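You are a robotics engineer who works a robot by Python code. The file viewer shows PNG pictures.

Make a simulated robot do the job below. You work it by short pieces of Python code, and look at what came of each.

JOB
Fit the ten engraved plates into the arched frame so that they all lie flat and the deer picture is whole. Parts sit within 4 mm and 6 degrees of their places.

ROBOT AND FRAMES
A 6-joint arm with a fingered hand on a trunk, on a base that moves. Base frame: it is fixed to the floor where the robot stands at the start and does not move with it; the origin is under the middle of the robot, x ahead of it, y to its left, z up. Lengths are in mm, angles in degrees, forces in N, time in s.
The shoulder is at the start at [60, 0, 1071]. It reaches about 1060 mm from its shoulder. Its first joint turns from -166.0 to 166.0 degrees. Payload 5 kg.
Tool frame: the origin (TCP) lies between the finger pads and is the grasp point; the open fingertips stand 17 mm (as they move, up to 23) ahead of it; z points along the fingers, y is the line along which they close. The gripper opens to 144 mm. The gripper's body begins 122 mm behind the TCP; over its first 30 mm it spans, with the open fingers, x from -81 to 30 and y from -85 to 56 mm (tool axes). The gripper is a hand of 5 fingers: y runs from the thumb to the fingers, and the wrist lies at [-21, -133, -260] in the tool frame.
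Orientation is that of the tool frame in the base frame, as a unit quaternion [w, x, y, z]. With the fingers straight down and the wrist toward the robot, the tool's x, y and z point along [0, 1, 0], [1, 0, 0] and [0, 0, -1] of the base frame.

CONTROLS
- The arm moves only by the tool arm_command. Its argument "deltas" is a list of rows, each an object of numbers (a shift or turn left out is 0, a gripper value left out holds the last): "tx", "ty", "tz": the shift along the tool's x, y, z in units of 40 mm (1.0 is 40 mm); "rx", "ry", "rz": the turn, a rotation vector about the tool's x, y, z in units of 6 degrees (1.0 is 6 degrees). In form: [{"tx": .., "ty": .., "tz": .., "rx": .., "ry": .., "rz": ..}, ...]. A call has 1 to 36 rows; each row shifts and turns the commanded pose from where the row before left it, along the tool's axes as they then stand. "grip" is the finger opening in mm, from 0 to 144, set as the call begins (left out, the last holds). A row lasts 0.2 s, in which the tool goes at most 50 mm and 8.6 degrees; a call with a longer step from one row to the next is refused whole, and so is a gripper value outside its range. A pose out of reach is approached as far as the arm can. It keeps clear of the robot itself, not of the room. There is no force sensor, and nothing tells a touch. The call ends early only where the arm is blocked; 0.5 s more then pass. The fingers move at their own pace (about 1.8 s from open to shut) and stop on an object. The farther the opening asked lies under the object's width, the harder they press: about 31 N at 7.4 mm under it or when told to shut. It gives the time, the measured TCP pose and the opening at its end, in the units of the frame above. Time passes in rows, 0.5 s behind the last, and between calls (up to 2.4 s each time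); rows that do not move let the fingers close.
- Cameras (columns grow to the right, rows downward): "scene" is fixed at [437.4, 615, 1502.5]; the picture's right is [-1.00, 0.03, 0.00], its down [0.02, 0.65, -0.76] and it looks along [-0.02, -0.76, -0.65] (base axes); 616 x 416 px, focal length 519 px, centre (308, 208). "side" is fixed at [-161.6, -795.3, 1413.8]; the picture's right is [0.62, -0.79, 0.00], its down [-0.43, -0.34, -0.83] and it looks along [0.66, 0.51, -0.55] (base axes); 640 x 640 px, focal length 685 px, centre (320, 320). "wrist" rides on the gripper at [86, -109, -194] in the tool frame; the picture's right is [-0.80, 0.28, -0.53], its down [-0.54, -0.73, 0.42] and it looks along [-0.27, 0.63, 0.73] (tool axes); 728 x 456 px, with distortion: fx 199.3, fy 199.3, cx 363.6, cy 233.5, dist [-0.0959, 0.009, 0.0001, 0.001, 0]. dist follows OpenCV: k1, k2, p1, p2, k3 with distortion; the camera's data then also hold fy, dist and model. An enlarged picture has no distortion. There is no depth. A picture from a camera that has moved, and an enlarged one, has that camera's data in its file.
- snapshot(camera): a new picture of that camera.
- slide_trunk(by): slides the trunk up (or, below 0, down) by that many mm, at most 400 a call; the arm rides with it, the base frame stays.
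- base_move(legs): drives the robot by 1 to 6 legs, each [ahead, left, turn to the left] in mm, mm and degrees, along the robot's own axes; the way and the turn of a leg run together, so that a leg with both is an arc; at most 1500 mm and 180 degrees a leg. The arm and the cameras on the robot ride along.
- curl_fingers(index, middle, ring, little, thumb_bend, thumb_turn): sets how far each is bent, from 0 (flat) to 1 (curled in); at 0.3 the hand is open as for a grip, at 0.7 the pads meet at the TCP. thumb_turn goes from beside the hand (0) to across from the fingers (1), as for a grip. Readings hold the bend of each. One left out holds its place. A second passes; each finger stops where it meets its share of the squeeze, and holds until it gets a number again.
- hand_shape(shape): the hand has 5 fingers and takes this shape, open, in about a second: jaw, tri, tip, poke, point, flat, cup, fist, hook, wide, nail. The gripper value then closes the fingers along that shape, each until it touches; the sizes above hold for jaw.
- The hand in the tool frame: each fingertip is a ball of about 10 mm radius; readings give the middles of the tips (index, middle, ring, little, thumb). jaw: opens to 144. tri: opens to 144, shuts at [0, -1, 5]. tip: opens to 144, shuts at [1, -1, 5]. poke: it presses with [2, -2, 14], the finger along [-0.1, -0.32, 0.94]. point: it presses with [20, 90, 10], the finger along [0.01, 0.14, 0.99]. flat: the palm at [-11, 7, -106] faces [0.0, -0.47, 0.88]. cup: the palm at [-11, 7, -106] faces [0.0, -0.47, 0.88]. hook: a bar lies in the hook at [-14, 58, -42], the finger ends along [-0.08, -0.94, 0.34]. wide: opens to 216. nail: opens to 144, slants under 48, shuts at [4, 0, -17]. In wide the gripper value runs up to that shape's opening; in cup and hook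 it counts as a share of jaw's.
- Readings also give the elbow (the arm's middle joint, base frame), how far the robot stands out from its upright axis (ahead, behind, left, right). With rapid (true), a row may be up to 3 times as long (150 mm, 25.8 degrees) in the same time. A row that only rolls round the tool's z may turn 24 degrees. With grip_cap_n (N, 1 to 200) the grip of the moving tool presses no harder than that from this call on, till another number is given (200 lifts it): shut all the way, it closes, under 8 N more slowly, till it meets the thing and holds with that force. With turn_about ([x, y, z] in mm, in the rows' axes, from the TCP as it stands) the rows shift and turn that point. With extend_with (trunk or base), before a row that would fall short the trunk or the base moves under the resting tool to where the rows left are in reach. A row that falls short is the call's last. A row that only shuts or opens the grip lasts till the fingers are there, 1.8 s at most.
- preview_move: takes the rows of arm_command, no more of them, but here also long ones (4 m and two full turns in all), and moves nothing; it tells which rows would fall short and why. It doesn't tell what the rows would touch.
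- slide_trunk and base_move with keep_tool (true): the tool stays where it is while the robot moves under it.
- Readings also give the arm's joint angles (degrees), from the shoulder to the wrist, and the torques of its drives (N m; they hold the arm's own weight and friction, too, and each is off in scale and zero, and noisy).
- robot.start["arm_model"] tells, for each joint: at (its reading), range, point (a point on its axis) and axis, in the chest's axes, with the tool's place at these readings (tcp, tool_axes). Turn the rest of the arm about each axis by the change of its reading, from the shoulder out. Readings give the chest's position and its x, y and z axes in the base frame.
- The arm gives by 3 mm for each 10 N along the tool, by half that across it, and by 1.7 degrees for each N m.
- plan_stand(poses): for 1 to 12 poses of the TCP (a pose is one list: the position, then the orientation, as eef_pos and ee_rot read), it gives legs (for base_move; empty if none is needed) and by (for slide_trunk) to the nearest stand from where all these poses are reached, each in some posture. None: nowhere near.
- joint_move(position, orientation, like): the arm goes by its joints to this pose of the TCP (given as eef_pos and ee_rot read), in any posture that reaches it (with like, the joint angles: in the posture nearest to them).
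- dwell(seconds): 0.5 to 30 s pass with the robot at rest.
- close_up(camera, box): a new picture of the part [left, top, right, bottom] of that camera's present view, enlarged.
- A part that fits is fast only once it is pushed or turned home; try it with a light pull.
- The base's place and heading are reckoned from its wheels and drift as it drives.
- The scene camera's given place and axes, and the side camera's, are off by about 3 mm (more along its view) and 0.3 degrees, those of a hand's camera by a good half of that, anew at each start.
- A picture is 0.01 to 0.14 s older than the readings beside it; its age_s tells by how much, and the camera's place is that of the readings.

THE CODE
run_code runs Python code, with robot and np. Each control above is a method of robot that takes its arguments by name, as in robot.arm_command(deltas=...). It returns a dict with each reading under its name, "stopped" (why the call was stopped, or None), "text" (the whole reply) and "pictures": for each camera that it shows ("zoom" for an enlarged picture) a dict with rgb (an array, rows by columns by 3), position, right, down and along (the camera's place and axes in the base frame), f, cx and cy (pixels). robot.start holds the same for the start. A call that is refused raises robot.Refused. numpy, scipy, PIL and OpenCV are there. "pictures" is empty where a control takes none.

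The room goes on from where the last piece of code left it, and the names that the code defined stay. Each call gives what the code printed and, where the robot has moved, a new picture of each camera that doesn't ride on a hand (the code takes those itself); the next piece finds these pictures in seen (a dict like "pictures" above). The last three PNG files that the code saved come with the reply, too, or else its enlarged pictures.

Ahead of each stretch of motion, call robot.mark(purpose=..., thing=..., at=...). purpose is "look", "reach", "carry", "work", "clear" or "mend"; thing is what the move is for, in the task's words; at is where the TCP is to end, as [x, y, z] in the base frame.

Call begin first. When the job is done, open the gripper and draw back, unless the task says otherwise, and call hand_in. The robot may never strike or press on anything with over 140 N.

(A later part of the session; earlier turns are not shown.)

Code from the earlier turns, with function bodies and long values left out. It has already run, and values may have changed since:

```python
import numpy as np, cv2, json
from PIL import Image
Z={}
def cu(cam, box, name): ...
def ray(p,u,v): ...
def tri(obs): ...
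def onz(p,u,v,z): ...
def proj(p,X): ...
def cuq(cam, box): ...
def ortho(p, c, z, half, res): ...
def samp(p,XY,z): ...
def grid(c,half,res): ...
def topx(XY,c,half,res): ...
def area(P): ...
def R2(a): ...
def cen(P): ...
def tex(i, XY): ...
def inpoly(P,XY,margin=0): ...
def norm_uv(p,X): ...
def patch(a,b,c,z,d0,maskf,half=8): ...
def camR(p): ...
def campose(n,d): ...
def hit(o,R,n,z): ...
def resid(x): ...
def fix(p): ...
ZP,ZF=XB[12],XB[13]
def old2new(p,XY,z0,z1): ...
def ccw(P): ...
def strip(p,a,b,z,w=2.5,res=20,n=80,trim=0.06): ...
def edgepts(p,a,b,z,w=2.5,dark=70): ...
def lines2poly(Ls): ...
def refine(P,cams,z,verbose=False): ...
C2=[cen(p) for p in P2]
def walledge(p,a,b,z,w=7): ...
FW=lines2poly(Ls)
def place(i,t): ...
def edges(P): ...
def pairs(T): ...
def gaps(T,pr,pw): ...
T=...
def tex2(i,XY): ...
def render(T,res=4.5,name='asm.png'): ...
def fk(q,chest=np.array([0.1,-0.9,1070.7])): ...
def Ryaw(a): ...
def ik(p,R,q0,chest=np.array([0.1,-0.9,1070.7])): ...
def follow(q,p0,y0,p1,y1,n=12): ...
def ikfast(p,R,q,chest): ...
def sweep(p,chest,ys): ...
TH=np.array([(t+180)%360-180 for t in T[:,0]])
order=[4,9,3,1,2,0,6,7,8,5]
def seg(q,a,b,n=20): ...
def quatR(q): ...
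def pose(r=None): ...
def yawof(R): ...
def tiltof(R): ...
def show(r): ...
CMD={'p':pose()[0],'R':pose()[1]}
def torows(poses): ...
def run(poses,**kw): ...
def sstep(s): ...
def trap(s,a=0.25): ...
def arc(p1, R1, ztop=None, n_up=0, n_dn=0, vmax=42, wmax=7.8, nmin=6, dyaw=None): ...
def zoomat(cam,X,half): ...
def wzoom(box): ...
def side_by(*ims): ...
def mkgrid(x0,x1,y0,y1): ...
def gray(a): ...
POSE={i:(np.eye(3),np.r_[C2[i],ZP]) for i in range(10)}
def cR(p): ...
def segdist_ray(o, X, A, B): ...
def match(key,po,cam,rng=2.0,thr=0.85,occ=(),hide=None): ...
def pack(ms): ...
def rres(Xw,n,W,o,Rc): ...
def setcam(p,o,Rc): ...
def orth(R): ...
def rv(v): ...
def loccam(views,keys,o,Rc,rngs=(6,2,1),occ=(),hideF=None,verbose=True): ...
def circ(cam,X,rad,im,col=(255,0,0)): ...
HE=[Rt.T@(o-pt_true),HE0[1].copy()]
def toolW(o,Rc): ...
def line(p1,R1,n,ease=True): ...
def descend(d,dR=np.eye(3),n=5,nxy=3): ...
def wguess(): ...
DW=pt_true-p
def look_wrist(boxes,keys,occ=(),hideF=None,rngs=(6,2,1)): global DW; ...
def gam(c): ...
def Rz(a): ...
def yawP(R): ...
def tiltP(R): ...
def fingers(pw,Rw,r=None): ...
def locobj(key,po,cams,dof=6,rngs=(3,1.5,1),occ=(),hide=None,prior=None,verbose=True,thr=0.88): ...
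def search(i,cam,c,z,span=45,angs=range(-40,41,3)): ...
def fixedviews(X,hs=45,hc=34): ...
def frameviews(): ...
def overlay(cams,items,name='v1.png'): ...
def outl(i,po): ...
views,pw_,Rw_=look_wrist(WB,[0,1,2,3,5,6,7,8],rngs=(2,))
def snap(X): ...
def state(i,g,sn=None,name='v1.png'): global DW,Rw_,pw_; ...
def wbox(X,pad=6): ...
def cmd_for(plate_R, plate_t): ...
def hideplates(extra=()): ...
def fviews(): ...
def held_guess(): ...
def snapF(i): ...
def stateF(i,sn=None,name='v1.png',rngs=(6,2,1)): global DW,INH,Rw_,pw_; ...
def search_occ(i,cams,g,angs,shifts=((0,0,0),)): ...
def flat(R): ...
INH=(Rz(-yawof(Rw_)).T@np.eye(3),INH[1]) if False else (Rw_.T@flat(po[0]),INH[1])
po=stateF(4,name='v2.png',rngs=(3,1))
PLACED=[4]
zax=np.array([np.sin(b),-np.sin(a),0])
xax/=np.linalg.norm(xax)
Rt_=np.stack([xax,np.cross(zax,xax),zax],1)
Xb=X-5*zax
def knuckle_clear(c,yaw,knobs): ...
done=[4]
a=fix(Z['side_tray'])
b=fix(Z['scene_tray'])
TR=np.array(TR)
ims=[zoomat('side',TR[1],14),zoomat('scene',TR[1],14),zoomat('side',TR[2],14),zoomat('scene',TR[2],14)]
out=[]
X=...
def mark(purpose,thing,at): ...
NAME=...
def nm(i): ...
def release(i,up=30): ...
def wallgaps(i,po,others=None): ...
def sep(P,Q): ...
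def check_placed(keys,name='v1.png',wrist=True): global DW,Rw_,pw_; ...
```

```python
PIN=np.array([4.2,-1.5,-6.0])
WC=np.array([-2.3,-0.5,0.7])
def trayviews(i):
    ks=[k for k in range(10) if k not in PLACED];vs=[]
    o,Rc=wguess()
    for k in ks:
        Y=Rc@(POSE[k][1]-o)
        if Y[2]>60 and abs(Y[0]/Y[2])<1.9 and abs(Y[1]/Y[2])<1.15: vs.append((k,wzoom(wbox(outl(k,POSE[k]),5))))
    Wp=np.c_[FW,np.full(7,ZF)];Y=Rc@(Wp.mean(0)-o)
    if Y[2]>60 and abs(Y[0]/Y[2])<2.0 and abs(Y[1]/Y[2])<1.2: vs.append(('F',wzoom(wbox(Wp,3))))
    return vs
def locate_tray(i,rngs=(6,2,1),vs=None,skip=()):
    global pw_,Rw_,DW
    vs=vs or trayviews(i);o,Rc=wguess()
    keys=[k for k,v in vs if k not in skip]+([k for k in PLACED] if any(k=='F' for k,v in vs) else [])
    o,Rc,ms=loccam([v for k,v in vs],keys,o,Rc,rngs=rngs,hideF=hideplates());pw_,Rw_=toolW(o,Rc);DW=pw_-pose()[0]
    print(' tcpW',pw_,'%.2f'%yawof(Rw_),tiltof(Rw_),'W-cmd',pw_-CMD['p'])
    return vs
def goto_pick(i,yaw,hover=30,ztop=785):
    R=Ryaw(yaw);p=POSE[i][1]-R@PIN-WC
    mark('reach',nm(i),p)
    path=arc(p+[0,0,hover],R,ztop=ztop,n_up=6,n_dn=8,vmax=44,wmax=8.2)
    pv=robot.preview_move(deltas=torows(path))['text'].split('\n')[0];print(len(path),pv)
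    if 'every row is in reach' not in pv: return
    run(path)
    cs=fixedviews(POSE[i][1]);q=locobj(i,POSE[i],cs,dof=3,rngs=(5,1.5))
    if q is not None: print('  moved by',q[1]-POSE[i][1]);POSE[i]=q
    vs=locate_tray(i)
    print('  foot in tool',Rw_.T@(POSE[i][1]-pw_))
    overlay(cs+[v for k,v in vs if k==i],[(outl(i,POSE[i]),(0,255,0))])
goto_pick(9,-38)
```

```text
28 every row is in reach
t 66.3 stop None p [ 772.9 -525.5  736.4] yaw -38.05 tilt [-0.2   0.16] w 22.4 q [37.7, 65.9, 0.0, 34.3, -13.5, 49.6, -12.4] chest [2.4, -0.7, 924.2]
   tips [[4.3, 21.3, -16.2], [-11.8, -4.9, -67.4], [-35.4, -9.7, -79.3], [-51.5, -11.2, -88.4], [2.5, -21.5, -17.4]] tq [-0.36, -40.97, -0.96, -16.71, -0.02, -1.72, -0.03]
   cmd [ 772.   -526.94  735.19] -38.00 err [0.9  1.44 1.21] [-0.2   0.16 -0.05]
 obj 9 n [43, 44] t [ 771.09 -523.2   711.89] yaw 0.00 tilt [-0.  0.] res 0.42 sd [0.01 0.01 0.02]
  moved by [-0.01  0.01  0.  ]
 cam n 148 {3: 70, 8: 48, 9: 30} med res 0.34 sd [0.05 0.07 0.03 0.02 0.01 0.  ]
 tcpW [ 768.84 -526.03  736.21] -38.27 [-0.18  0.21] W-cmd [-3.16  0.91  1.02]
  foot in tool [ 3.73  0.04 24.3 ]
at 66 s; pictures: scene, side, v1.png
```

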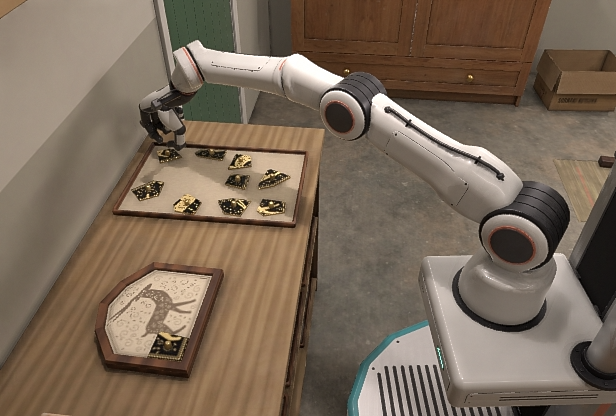

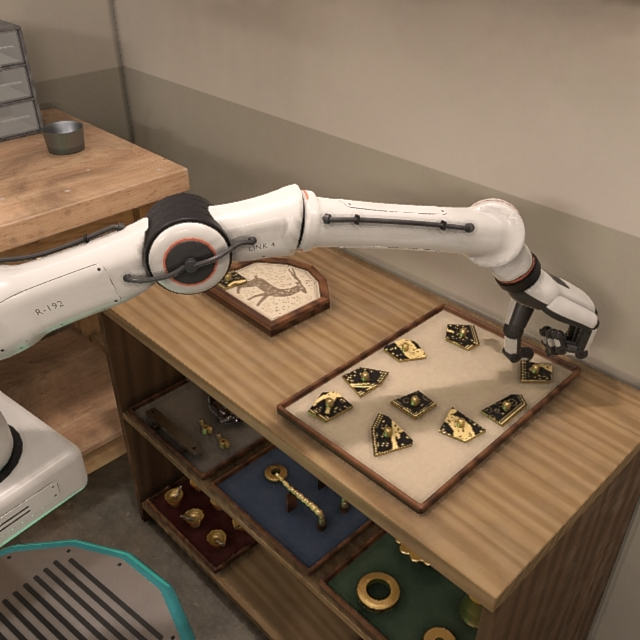

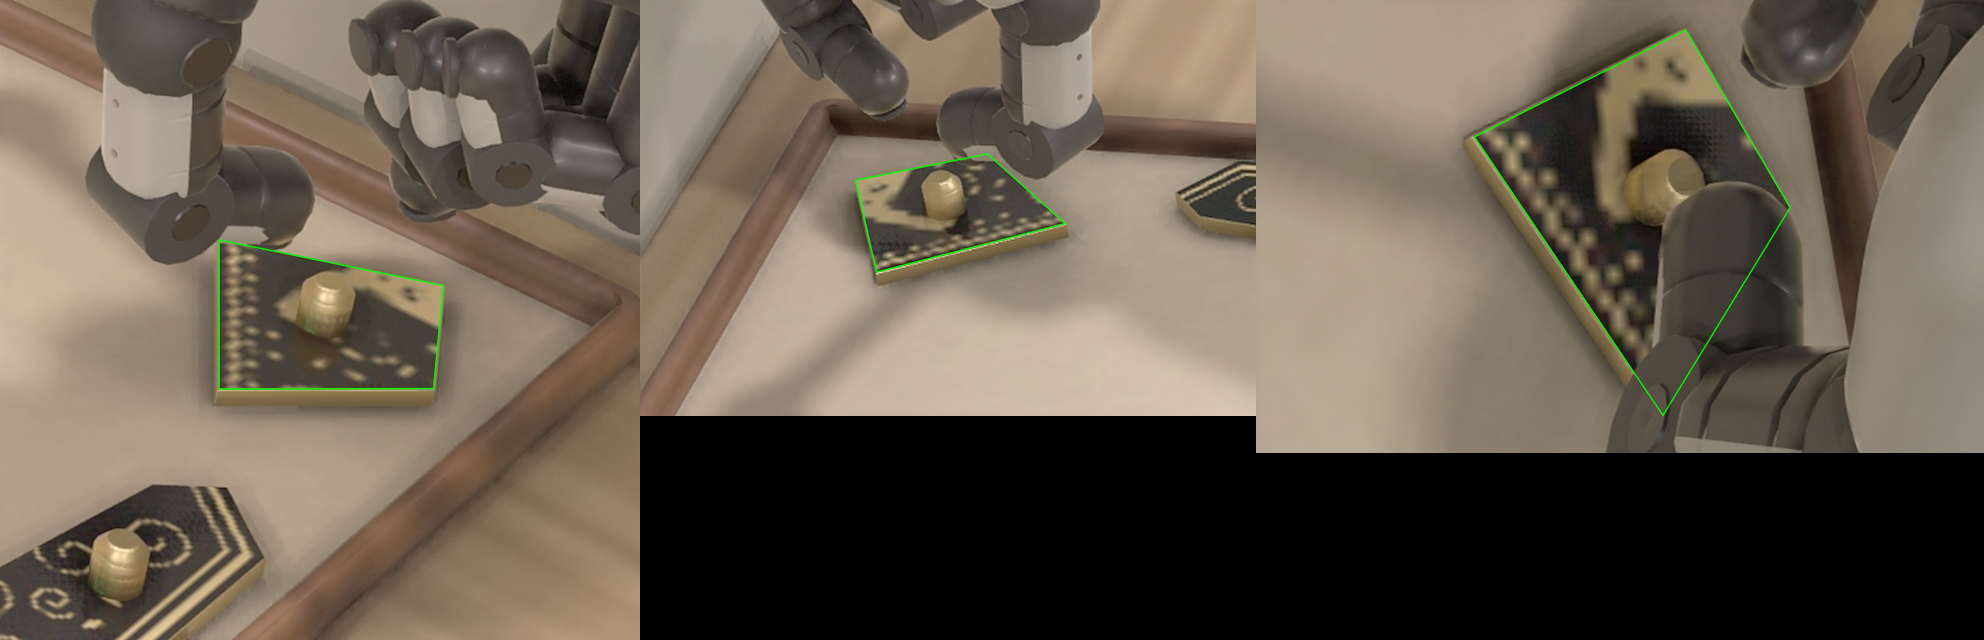

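```python
def held_state(i,g,name='v1.png'):
    global INH
    cs=[zoomat('scene',g[1]+[0,0,4],28),wzoom(wbox(outl(i,g),10)),zoomat('side',g[1],36)]
    vs=trayviews(i);locate_tray(i,rngs=(3,1),vs=vs,skip=(i,) if sum(k!=i for k,v in vs)>=2 else ())
    setcam(cs[1],pw_+Rw_@HE[0],HE[1]@Rw_.T)
    po=locobj(i,g,cs,rngs=(5,2,1))
    if po is not None:
        INH=(Rw_.T@po[0],Rw_.T@(po[1]-pw_));print('  in hand',INH[1],'yaw rel %.2f'%(yawP(po[0])-yawof(Rw_)))
    overlay(cs,[(outl(i,po),(0,255,0))] if po is not None else [],name)
    return po
def grasp(i,cap=15,wait=6):
    d=POSE[i][1]-(pw_+Rw_@PIN);d[2]-=0.5
    run(descend(d,n=5,nxy=3))
    run([(CMD['p'],CMD['R'])]*wait,grip=0,grip_cap_n=cap)
    return held_state(i,POSE[i])
po=grasp(9)
mark('carry',nm(9),np.r_[T[9,1:],717])
p0=CMD['p'].copy();R0=CMD['R'].copy()
r=run([(p0+[0,0,z],R0) for z in (2,8,17,26)])
po=held_state(9,(po[0],po[1]+[0,0,24]),'v2.png')
```

```text
t 67.5 stop None p [ 772.4 -528.2  706. ] yaw -38.05 tilt [-0.15  0.05] w 22.8 q [37.9, 67.7, 0.0, 35.4, -12.4, 46.2, -11.7] chest [2.3, -0.7, 924.2]
   tips [[4.3, 20.4, -16.6], [-11.8, -4.9, -67.4], [-35.4, -9.7, -79.3], [-51.5, -11.2, -88.4], [2.5, -21.5, -17.4]] tq [-0.49, -39.67, -0.84, -15.24, -0.06, -1.57, -0.03]
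   cmd [ 772.8  -528.35  704.39] -38.00 err [-0.4   0.15  1.61] [-0.15  0.05 -0.05]
t 69.6 stop None p [ 771.2 -529.3  705.9] yaw -38.05 tilt [-0.15  0.05] w 7.1 q [37.9, 67.8, 0.0, 35.2, -12.5, 46.4, -11.7] chest [2.3, -0.7, 924.2]
   tips [[5.2, 12.5, -17.2], [-12.7, -4.1, -82.0], [-36.7, -7.6, -92.2], [-53.2, -8.4, -99.8], [2.7, -14.4, -18.0]] tq [-0.87, -39.53, -0.38, -15.74, 0.22, -1.49, -0.01]
   cmd [ 772.8  -528.35  704.39] -38.00 err [-1.6  -0.95  1.51] [-0.15  0.05 -0.05]
 cam n 120 {3: 70, 8: 50} med res 0.30 sd [0.05 0.06 0.02 0.02 0.01 0.  ]
 tcpW [ 768.07 -528.61  705.57] -38.26 [-0.1   0.25] W-cmd [-4.73 -0.26  1.18]
 obj 9 n [16, 17, 13] t [ 770.69 -522.71  711.86] yaw -0.07 tilt [-0.03  0.  ] res 0.47 sd [0.02 0.02 0.02 0.05 0.06 0.05]
  in hand [ 6.23 -1.61 -6.3 ] yaw rel 38.19
t 70.9 stop None p [ 772.  -528.5  731.2] yaw -38.05 tilt [-0.2   0.16] w 0.0 q [37.9, 66.7, 0.0, 33.4, -13.4, 49.7, -12.8] chest [2.5, -0.7, 924.2]
   tips [[5.2, 7.7, -15.0], [-13.4, -6.3, -70.3], [-34.5, -9.3, -79.7], [-51.2, -12.1, -89.6], [2.4, -11.5, -17.7]] tq [-0.19, -41.75, -0.39, -16.69, 0.01, -1.66, -0.09]
   cmd [ 772.8  -528.35  730.39] -38.00 err [-0.8  -0.15  0.81] [-0.2   0.16 -0.05]
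 cam n 118 {3: 70, 8: 48} med res 0.25 sd [0.06 0.08 0.03 0.02 0.02 0.  ]
 tcpW [ 768.4  -528.91  731.55] -38.25 [-0.11  0.29] W-cmd [-4.4  -0.55  1.16]
 obj 9 NOT FOUND [1, 0, 0]
at 71 s; pictures: scene, side, v1.png, v2.png
```

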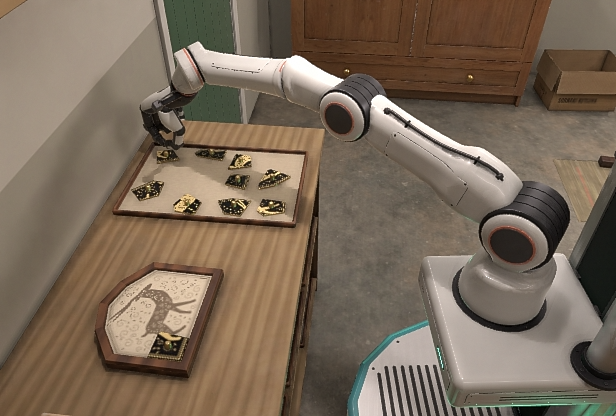

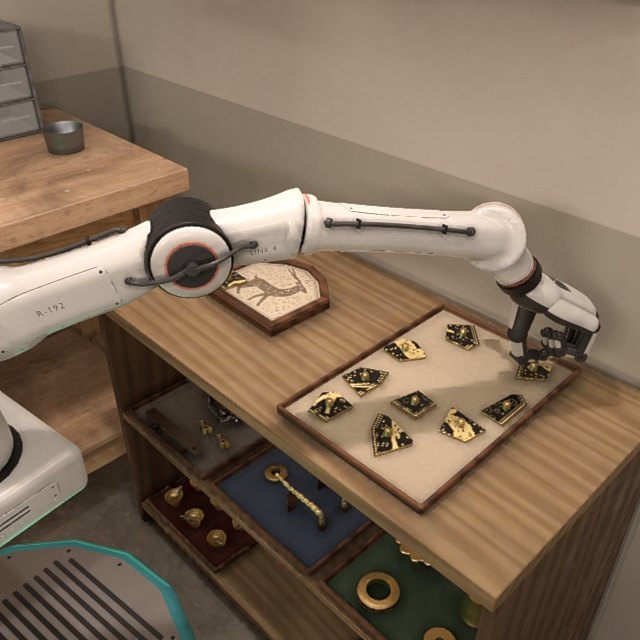

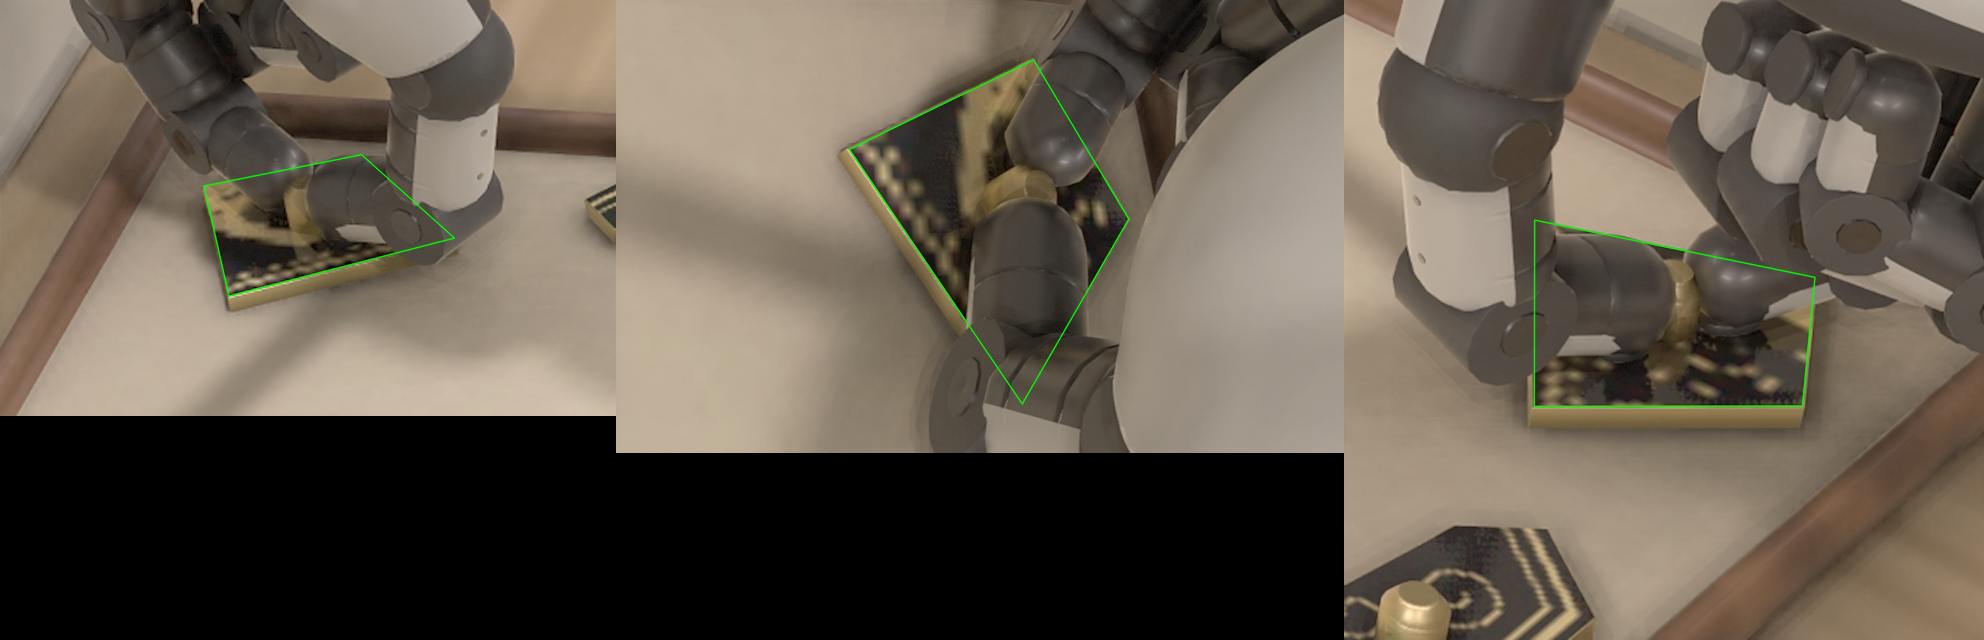

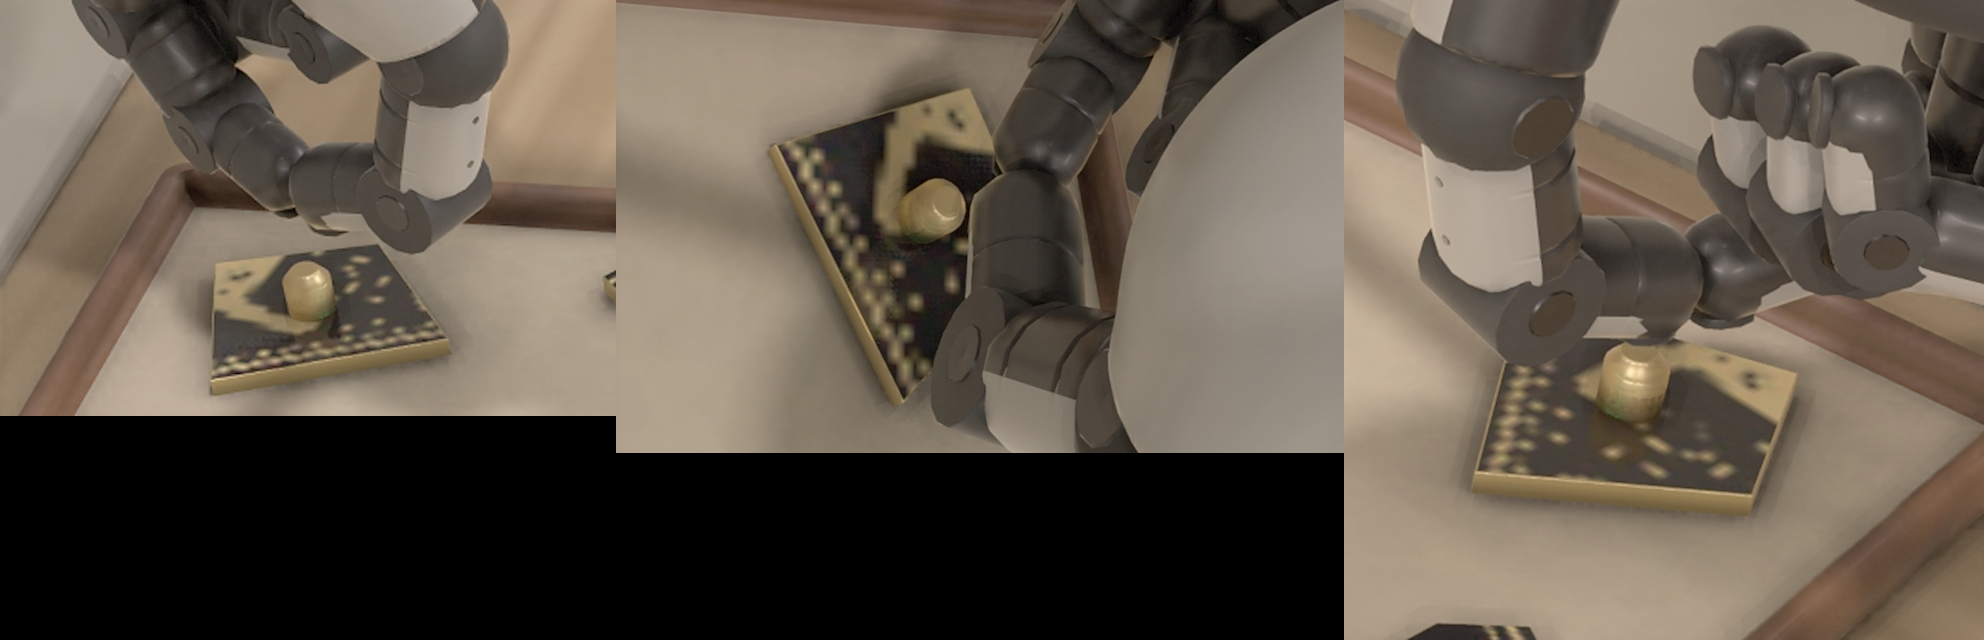

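```python
c=POSE[9][1]
cs=fixedviews(c+[4,5,0])
q=search(9,cs[0],c[:2],ZP,span=20,angs=range(-20,21,3));q=locobj(9,q,cs,dof=3,rngs=(5,1.5));print('moved in tool',Rw_.T@(q[1]-c));POSE[9]=q
mid=pw_+Rw_@np.array([4,-2,-10.])
cs=[zoomat('side',mid,14),zoomat('scene',mid,14),setcam(wzoom(wbox([mid],20)),pw_+Rw_@HE[0],HE[1]@Rw_.T)]
ims=[]
for cam in cs:
    im=(255*(cam['rgb']/255.)**0.45).astype(np.uint8).copy()
    for y,col in ((2.5,(255,0,0)),(-6,(0,0,255))):
        for x in range(-2,11,2):
            u,v=proj(cam,pw_+Rw_@np.array([x,y,-5.5]));cv2.circle(im,(int(u),int(v)),3 if x==4 else 1,col,-1)
    ims.append(im)
Image.fromarray(side_by(*ims)).save('v1.png');NV=cs
```

```text
search [   0.69   -8.    773.59 -517.7 ]
 obj 9 n [35, 46] t [ 773.73 -518.15  711.89] yaw -8.22 tilt [-0.  0.] res 0.49 sd [0.01 0.01 0.02]
moved in tool [ 5.6  -1.05 -0.02]
at 71 s; pictures: v1.png
```

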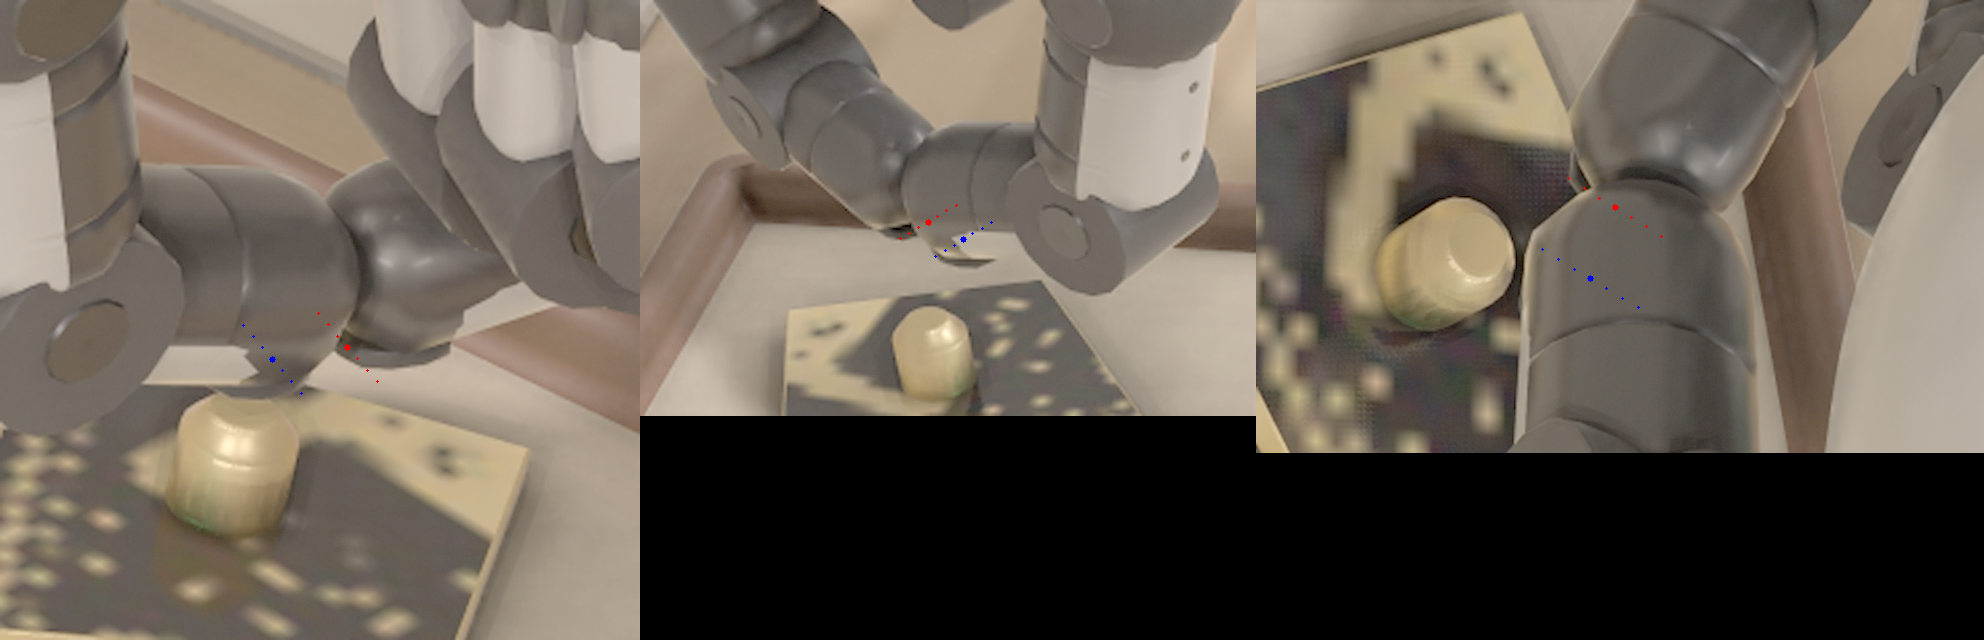

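```python
PIN=np.array([4.5,-1.5,-1.5])
def settle_on(i,first=True,grip=None,tol=0.6):
    d=POSE[i][1]-(pw_+Rw_@PIN)
    if grip is None: run(descend(d,n=5,nxy=3))
    else: run([(CMD['p'],CMD['R'])]+descend(d-[0,0,0.6],n=5,nxy=3),grip=grip)
    for k in range(3):
        locate_tray(i,rngs=(3,1));f=Rw_.T@(POSE[i][1]-pw_);print('  foot in tool',f)
        e=f-PIN
        if abs(e[0])<tol and abs(e[1])<1.8 and abs(e[2])<0.9 or k==2: break
        run(line(CMD['p']+Rw_@e,CMD['R'],1))
    return e
mark('mend',nm(9),POSE[9][1]-Rw_@PIN-WC)
e=settle_on(9,grip=22)
run([(CMD['p'],CMD['R'])]*6,grip=0,grip_cap_n=14)
po=held_state(9,POSE[9])
```

```text
t 73.2 stop None p [ 776.1 -521.8  707.7] yaw -38.05 tilt [-0.2   0.16] w 18.8 q [37.2, 67.5, 0.0, 35.3, -13.2, 46.7, -10.8] chest [2.5, -0.7, 924.2]
   tips [[3.5, 21.5, -14.9], [-12.1, -4.6, -67.5], [-36.2, -10.1, -79.1], [-52.2, -11.8, -88.2], [3.5, -22.8, -17.8]] tq [-1.02, -42.4, -0.76, -16.23, 0.03, -1.87, 0.02]
   cmd [ 776.51 -522.06  708.65] -38.00 err [-0.41  0.26 -0.95] [-0.2   0.16 -0.05]
 cam n 135 {3: 70, 8: 44, 9: 21} med res 0.33 sd [0.03 0.05 0.03 0.01 0.01 0.  ]
 tcpW [ 772.92 -521.68  708.58] -38.24 [-0.12  0.29] W-cmd [-3.6   0.38 -0.07]
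  foot in tool [ 3.26 -1.56 -3.32]
t 73.7 stop None p [ 774.4 -523.4  711.9] yaw -38.05 tilt [-0.2   0.16] w 18.8 q [37.4, 66.8, 0.0, 36.2, -13.0, 46.4, -11.0] chest [2.4, -0.7, 924.2]
   tips [[3.5, 21.5, -14.9], [-12.1, -4.6, -67.5], [-36.2, -10.1, -79.1], [-52.2, -11.8, -88.2], [3.5, -22.8, -17.8]] tq [-0.74, -41.25, -0.72, -16.57, 0.13, -1.7, -0.05]
   cmd [ 775.71 -523.    710.48] -38.00 err [-1.31 -0.4   1.42] [-0.2   0.16 -0.05]
 cam n 137 {3: 70, 8: 45, 9: 22} med res 0.34 sd [0.04 0.05 0.03 0.01 0.01 0.  ]
 tcpW [ 770.87 -522.54  711.48] -38.24 [-0.15  0.24] W-cmd [-4.84  0.46  0.99]
  foot in tool [ 5.21 -0.47 -0.44]
t 74.2 stop None p [ 775.3 -522.1  709.8] yaw -38.05 tilt [-0.2   0.16] w 18.8 q [37.3, 67.1, 0.0, 35.7, -13.1, 46.7, -11.0] chest [2.5, -0.8, 924.2]
   tips [[3.5, 21.5, -14.9], [-12.1, -4.6, -67.5], [-36.2, -10.1, -79.1], [-52.2, -11.8, -88.2], [3.5, -22.8, -17.8]] tq [-0.42, -42.55, -0.71, -16.89, -0.01, -1.82, 0.03]
   cmd [ 776.95 -523.08  709.42] -38.00 err [-1.65  0.98  0.38] [-0.2   0.16 -0.05]
 cam n 135 {3: 70, 8: 45, 9: 20} med res 0.35 sd [0.04 0.05 0.03 0.01 0.01 0.  ]
 tcpW [ 771.76 -522.21  710.4 ] -38.25 [-0.06  0.34] W-cmd [-5.19  0.87  0.98]
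  foot in tool [ 4.4  -0.97 -1.51]
t 76.3 stop None p [ 775.2 -521.3  710.5] yaw -38.05 tilt [-0.15  0.05] w 4.0 q [37.3, 67.1, 0.0, 35.5, -13.1, 46.8, -11.0] chest [2.3, -0.6, 924.2]
   tips [[5.3, 10.8, -15.8], [-11.5, -5.7, -77.9], [-35.4, -8.1, -87.8], [-52.2, -11.1, -96.4], [2.8, -15.1, -18.5]] tq [0.12, -39.58, -1.1, -15.69, -0.11, -1.42, -0.05]
   cmd [ 776.95 -523.08  709.42] -38.00 err [-1.75  1.78  1.08] [-0.15  0.05 -0.05]
 cam n 121 {3: 70, 8: 51} med res 0.35 sd [0.05 0.06 0.03 0.02 0.01 0.  ]
 tcpW [ 771.76 -522.28  711.86] -38.24 [-0.1   0.27] W-cmd [-5.19  0.79  2.44]
 obj 9 n [19, 18, 13] t [ 772.73 -517.5   711.84] yaw -8.46 tilt [-0.2   0.16] res 0.63 sd [0.02 0.02 0.02 0.06 0.05 0.05]
  in hand [ 4.35 -2.2   0.  ] yaw rel 29.78
at 76 s; pictures: scene, side, v1.png
```

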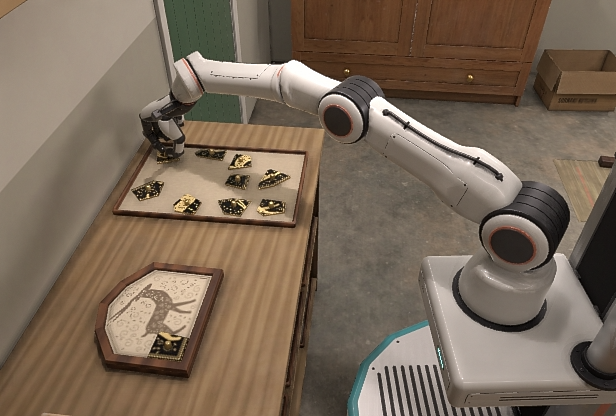

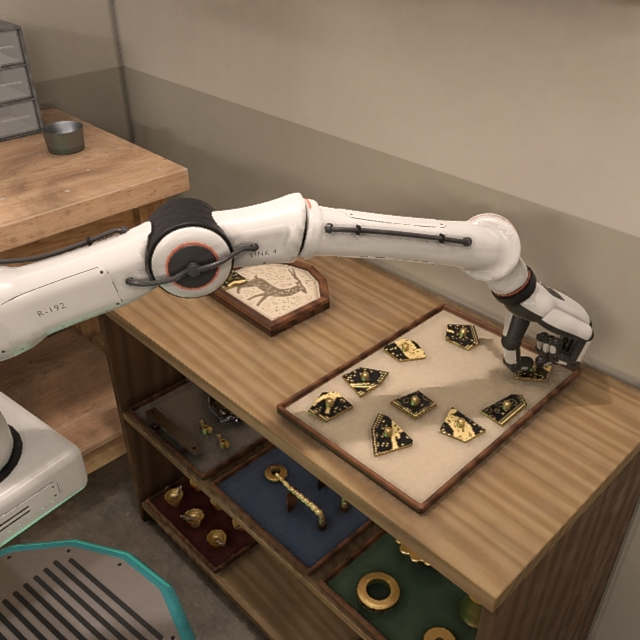

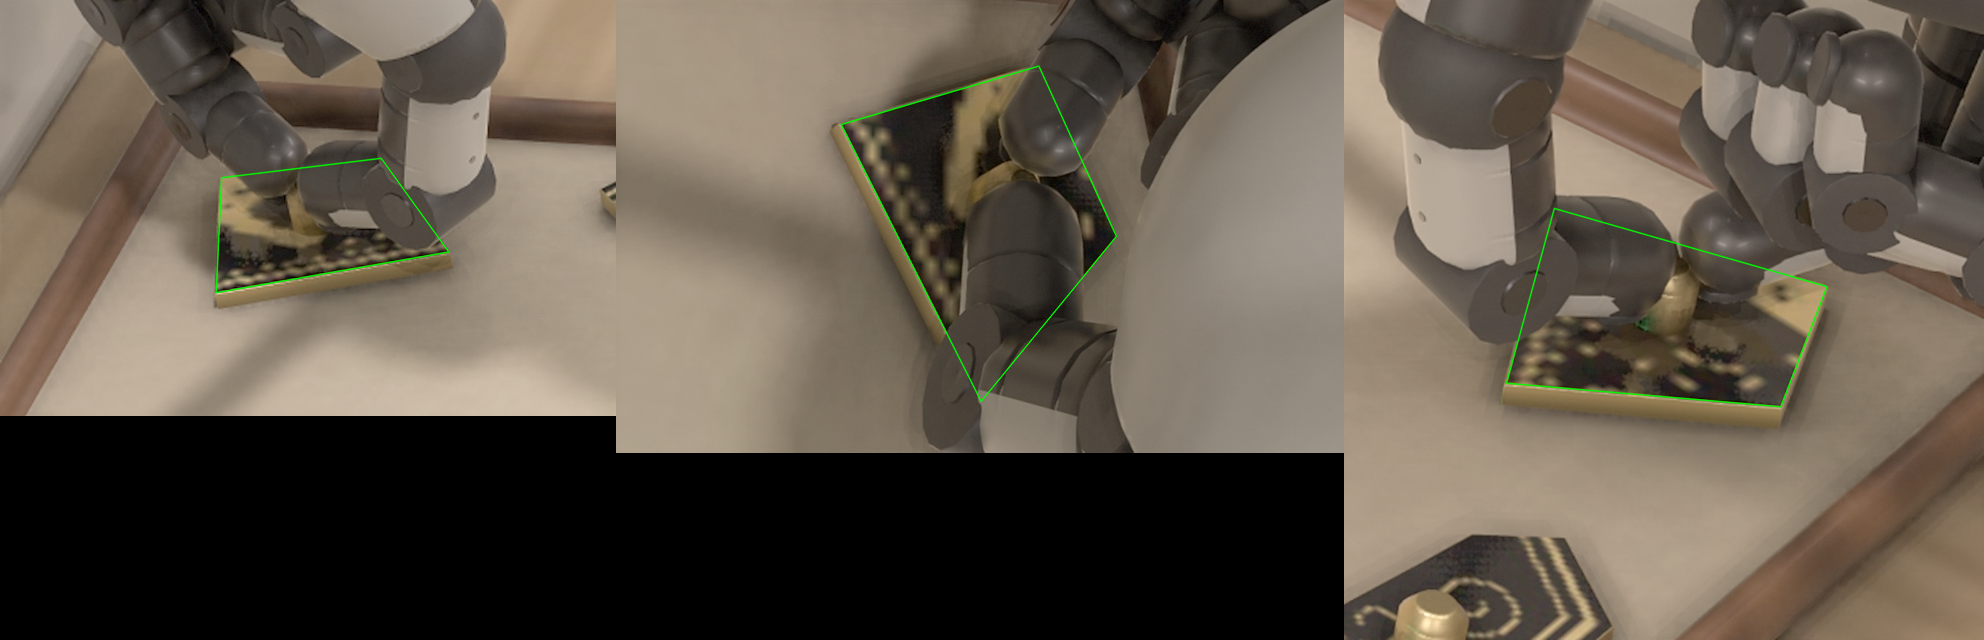

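```python
mark('carry',nm(9),np.r_[T[9,1:],722])
p0=CMD['p'].copy();R0=CMD['R'].copy()
r=run([(p0+[0,0,z],R0) for z in (1.5,3.5,6,8)])
po2=held_state(9,(po[0],po[1]+[0,0,4]),'v2.png')
```

```text
t 77.4 stop None p [ 776.3 -521.3  717.4] yaw -38.05 tilt [-0.2   0.16] w 2.5 q [37.3, 67.1, 0.0, 34.6, -13.4, 47.9, -11.3] chest [2.5, -0.8, 924.2]
   tips [[5.2, 11.0, -15.1], [-12.0, -2.2, -83.9], [-35.9, -6.2, -92.8], [-51.3, -8.4, -99.6], [2.8, -15.1, -18.5]] tq [-0.22, -42.41, -0.51, -17.09, 0.0, -1.76, -0.07]
   cmd [ 776.95 -523.08  717.42] -38.00 err [-0.65  1.78 -0.02] [-0.2   0.16 -0.05]
 cam n 121 {3: 70, 8: 51} med res 0.30 sd [0.06 0.06 0.03 0.02 0.01 0.  ]
 tcpW [ 772.65 -522.85  717.86] -38.24 [-0.12  0.29] W-cmd [-4.3   0.22  0.44]
 obj 9 n [21, 17, 14] t [ 773.72 -517.42  716.43] yaw -9.02 tilt [2.09 1.62] res 0.76 sd [0.02 0.02 0.02 0.05 0.05 0.05]
  in hand [ 4.94 -2.52  1.42] yaw rel 29.22
at 77 s; pictures: scene, side, v2.png
```

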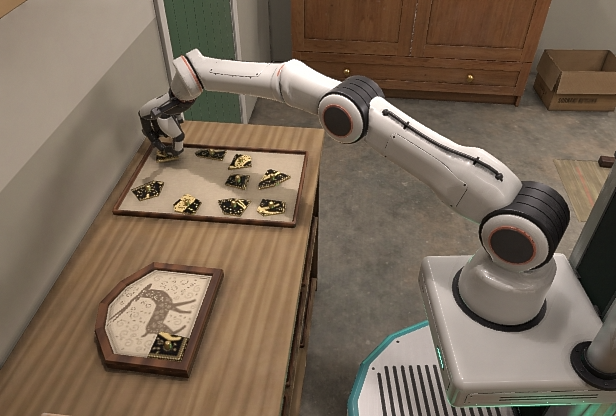

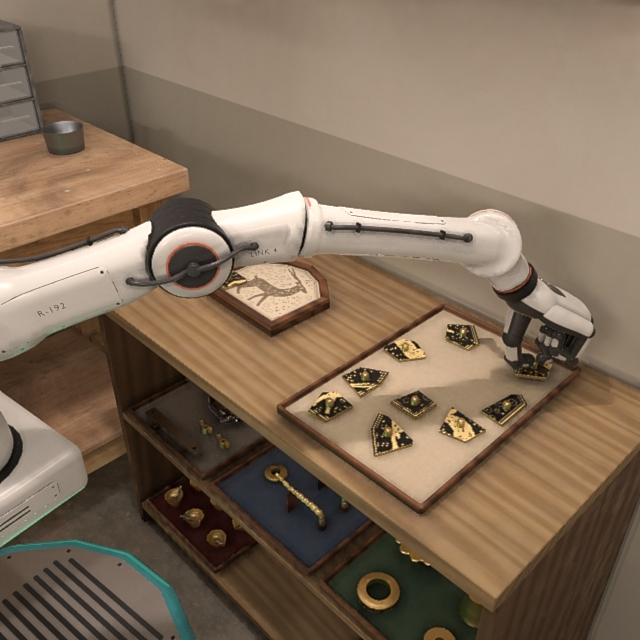

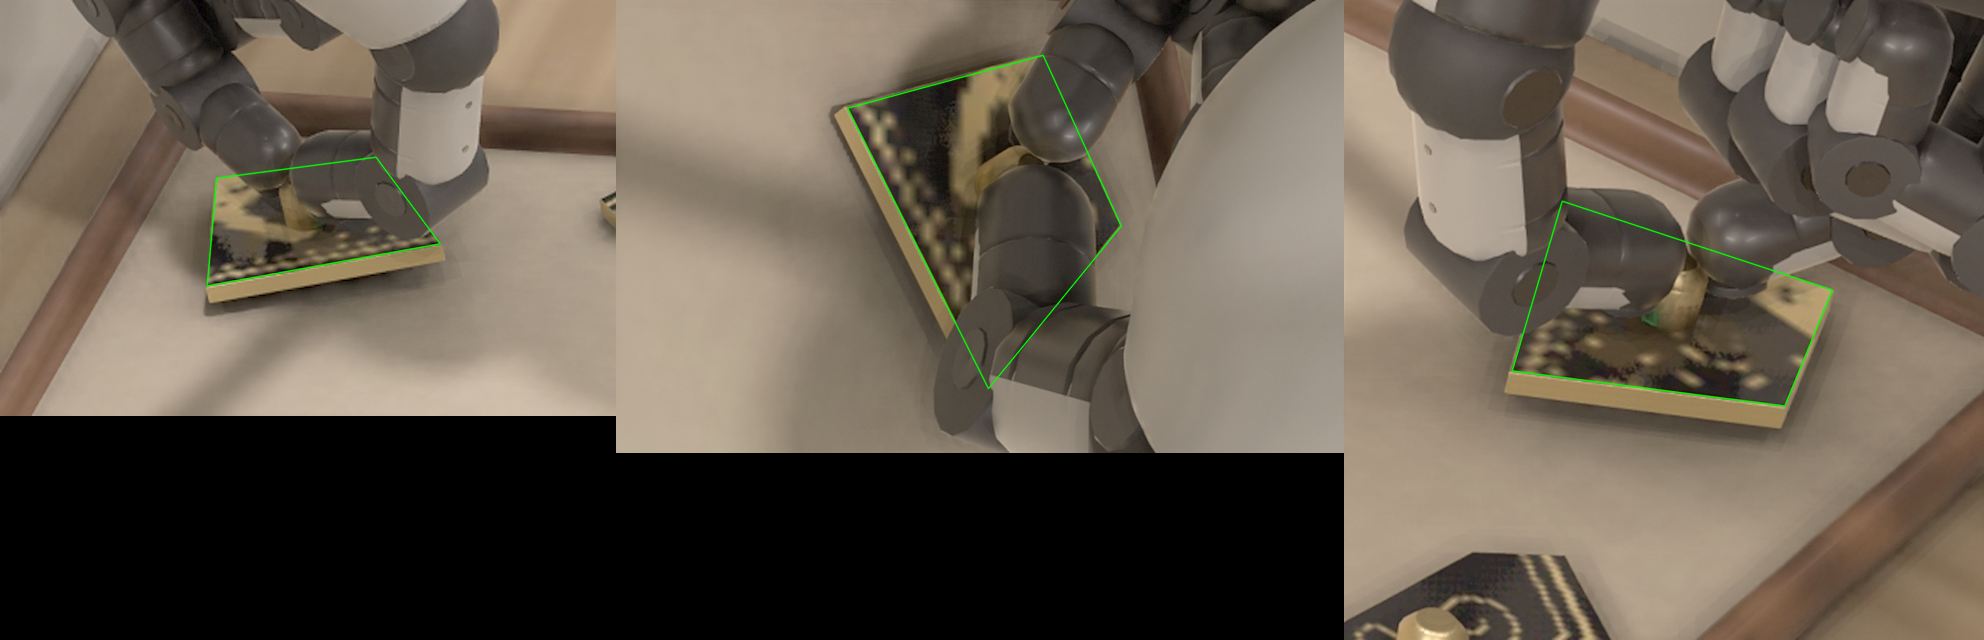

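```python
p0=CMD['p'].copy();R0=CMD['R'].copy()
r=run([(p0+[0,0,z],R0) for z in (1.5,5,10,15,19,21)])
po3=held_state(9,(po2[0],po2[1]+[0,0,21]),'v2.png')
```

```text
t 79.1 stop None p [ 777.5 -522.   736.9] yaw -38.05 tilt [-0.2   0.16] w 1.9 q [37.2, 66.4, 0.0, 33.1, -14.3, 50.6, -12.0] chest [2.5, -0.8, 924.2]
   tips [[5.2, 11.0, -15.1], [-11.7, -2.9, -82.7], [-35.9, -6.2, -92.8], [-51.3, -8.4, -99.6], [3.1, -14.1, -18.3]] tq [-0.38, -42.9, -0.52, -17.49, 0.11, -1.92, 0.04]
   cmd [ 776.95 -523.08  738.42] -38.00 err [ 0.55  1.08 -1.52] [-0.2   0.16 -0.05]
 cam n 117 {3: 70, 8: 47} med res 0.37 sd [0.07 0.08 0.03 0.02 0.02 0.  ]
 tcpW [ 773.54 -522.    738.23] -38.24 [-0.15  0.32] W-cmd [-3.41  1.08 -0.19]
 obj 9 n [24, 17, 13] t [ 774.67 -516.69  736.64] yaw -7.82 tilt [3.57 3.5 ] res 0.58 sd [0.02 0.02 0.01 0.04 0.05 0.05]
  in hand [ 4.88 -2.39  1.57] yaw rel 30.42
at 79 s; pictures: scene, side, v2.png
```

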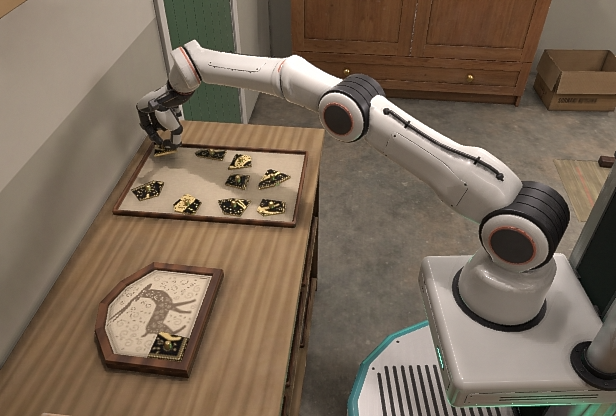

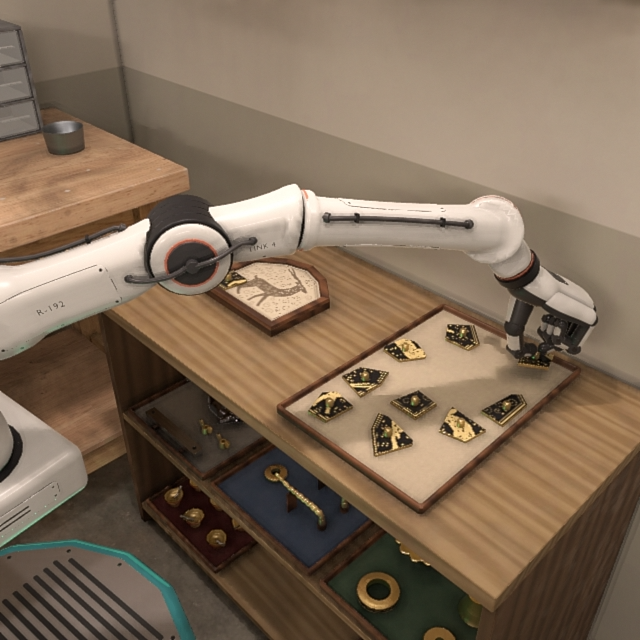

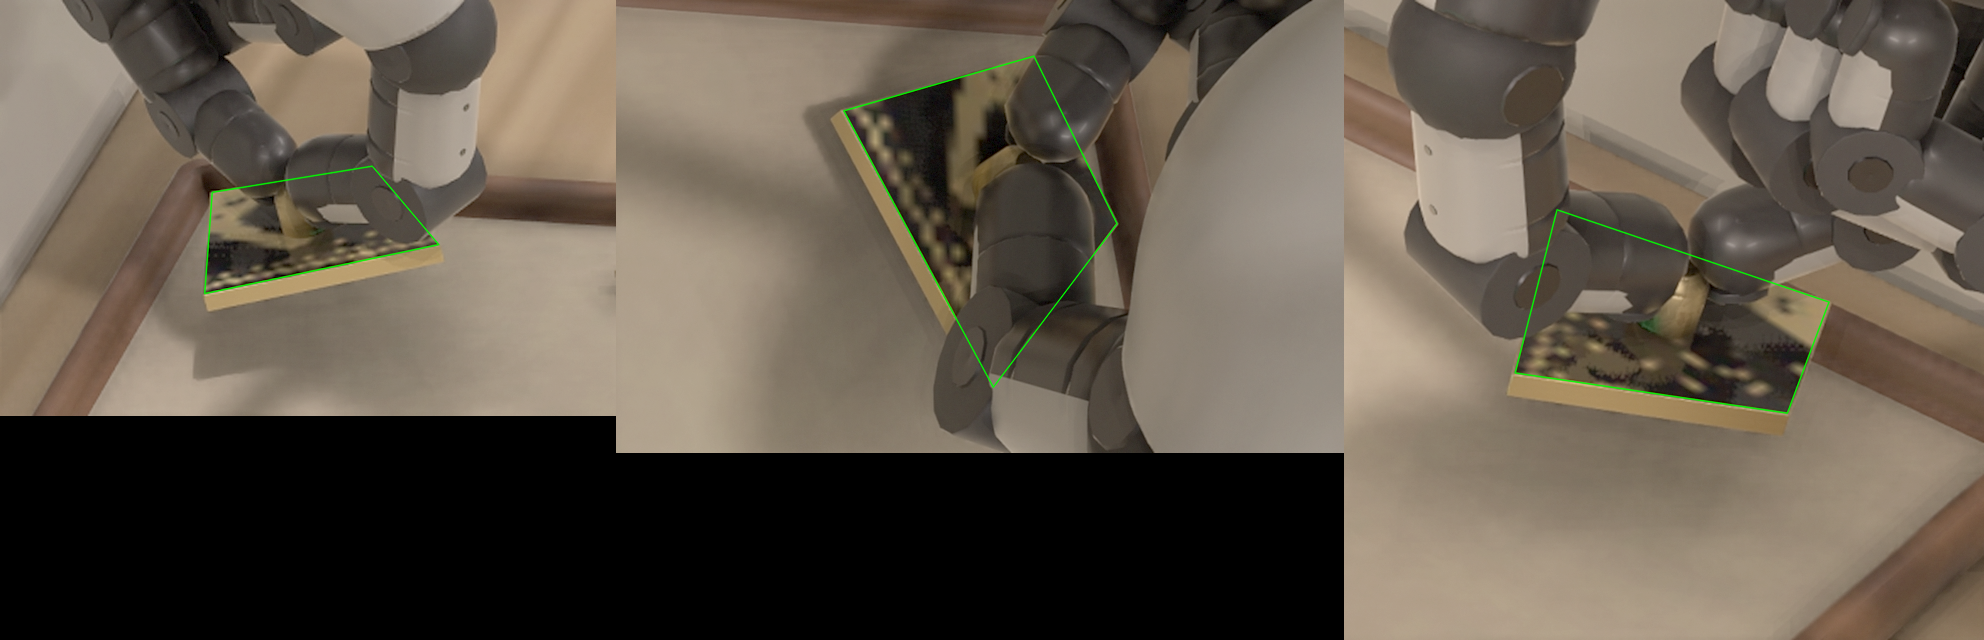

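```python
show(robot.dwell(seconds=1.5))
po4=held_state(9,po3,'v2.png')
```

```text
t 80.6 stop None p [ 777.4 -522.   736.8] yaw -38.05 tilt [-0.2   0.16] w 1.8 q [37.2, 66.4, 0.0, 33.1, -14.2, 50.6, -12.0] chest [2.5, -0.8, 924.2]
   tips [[5.2, 11.0, -15.1], [-11.7, -2.9, -82.7], [-35.9, -6.2, -92.8], [-51.3, -8.4, -99.6], [3.1, -14.1, -18.3]] tq [-0.38, -43.21, -0.96, -16.93, 0.05, -1.96, 0.06]
 cam n 118 {3: 70, 8: 48} med res 0.33 sd [0.07 0.08 0.03 0.02 0.02 0.  ]
 tcpW [ 773.5  -522.07  738.06] -38.25 [-0.13  0.33] W-cmd [-3.45  1.01 -0.36]
 obj 9 n [24, 17, 13] t [ 774.64 -516.8   736.49] yaw -7.86 tilt [3.69 3.71] res 0.77 sd [0.02 0.02 0.02 0.04 0.05 0.05]
  in hand [ 4.85 -2.36  1.56] yaw rel 30.39
at 81 s; pictures: scene, side, v2.png
```

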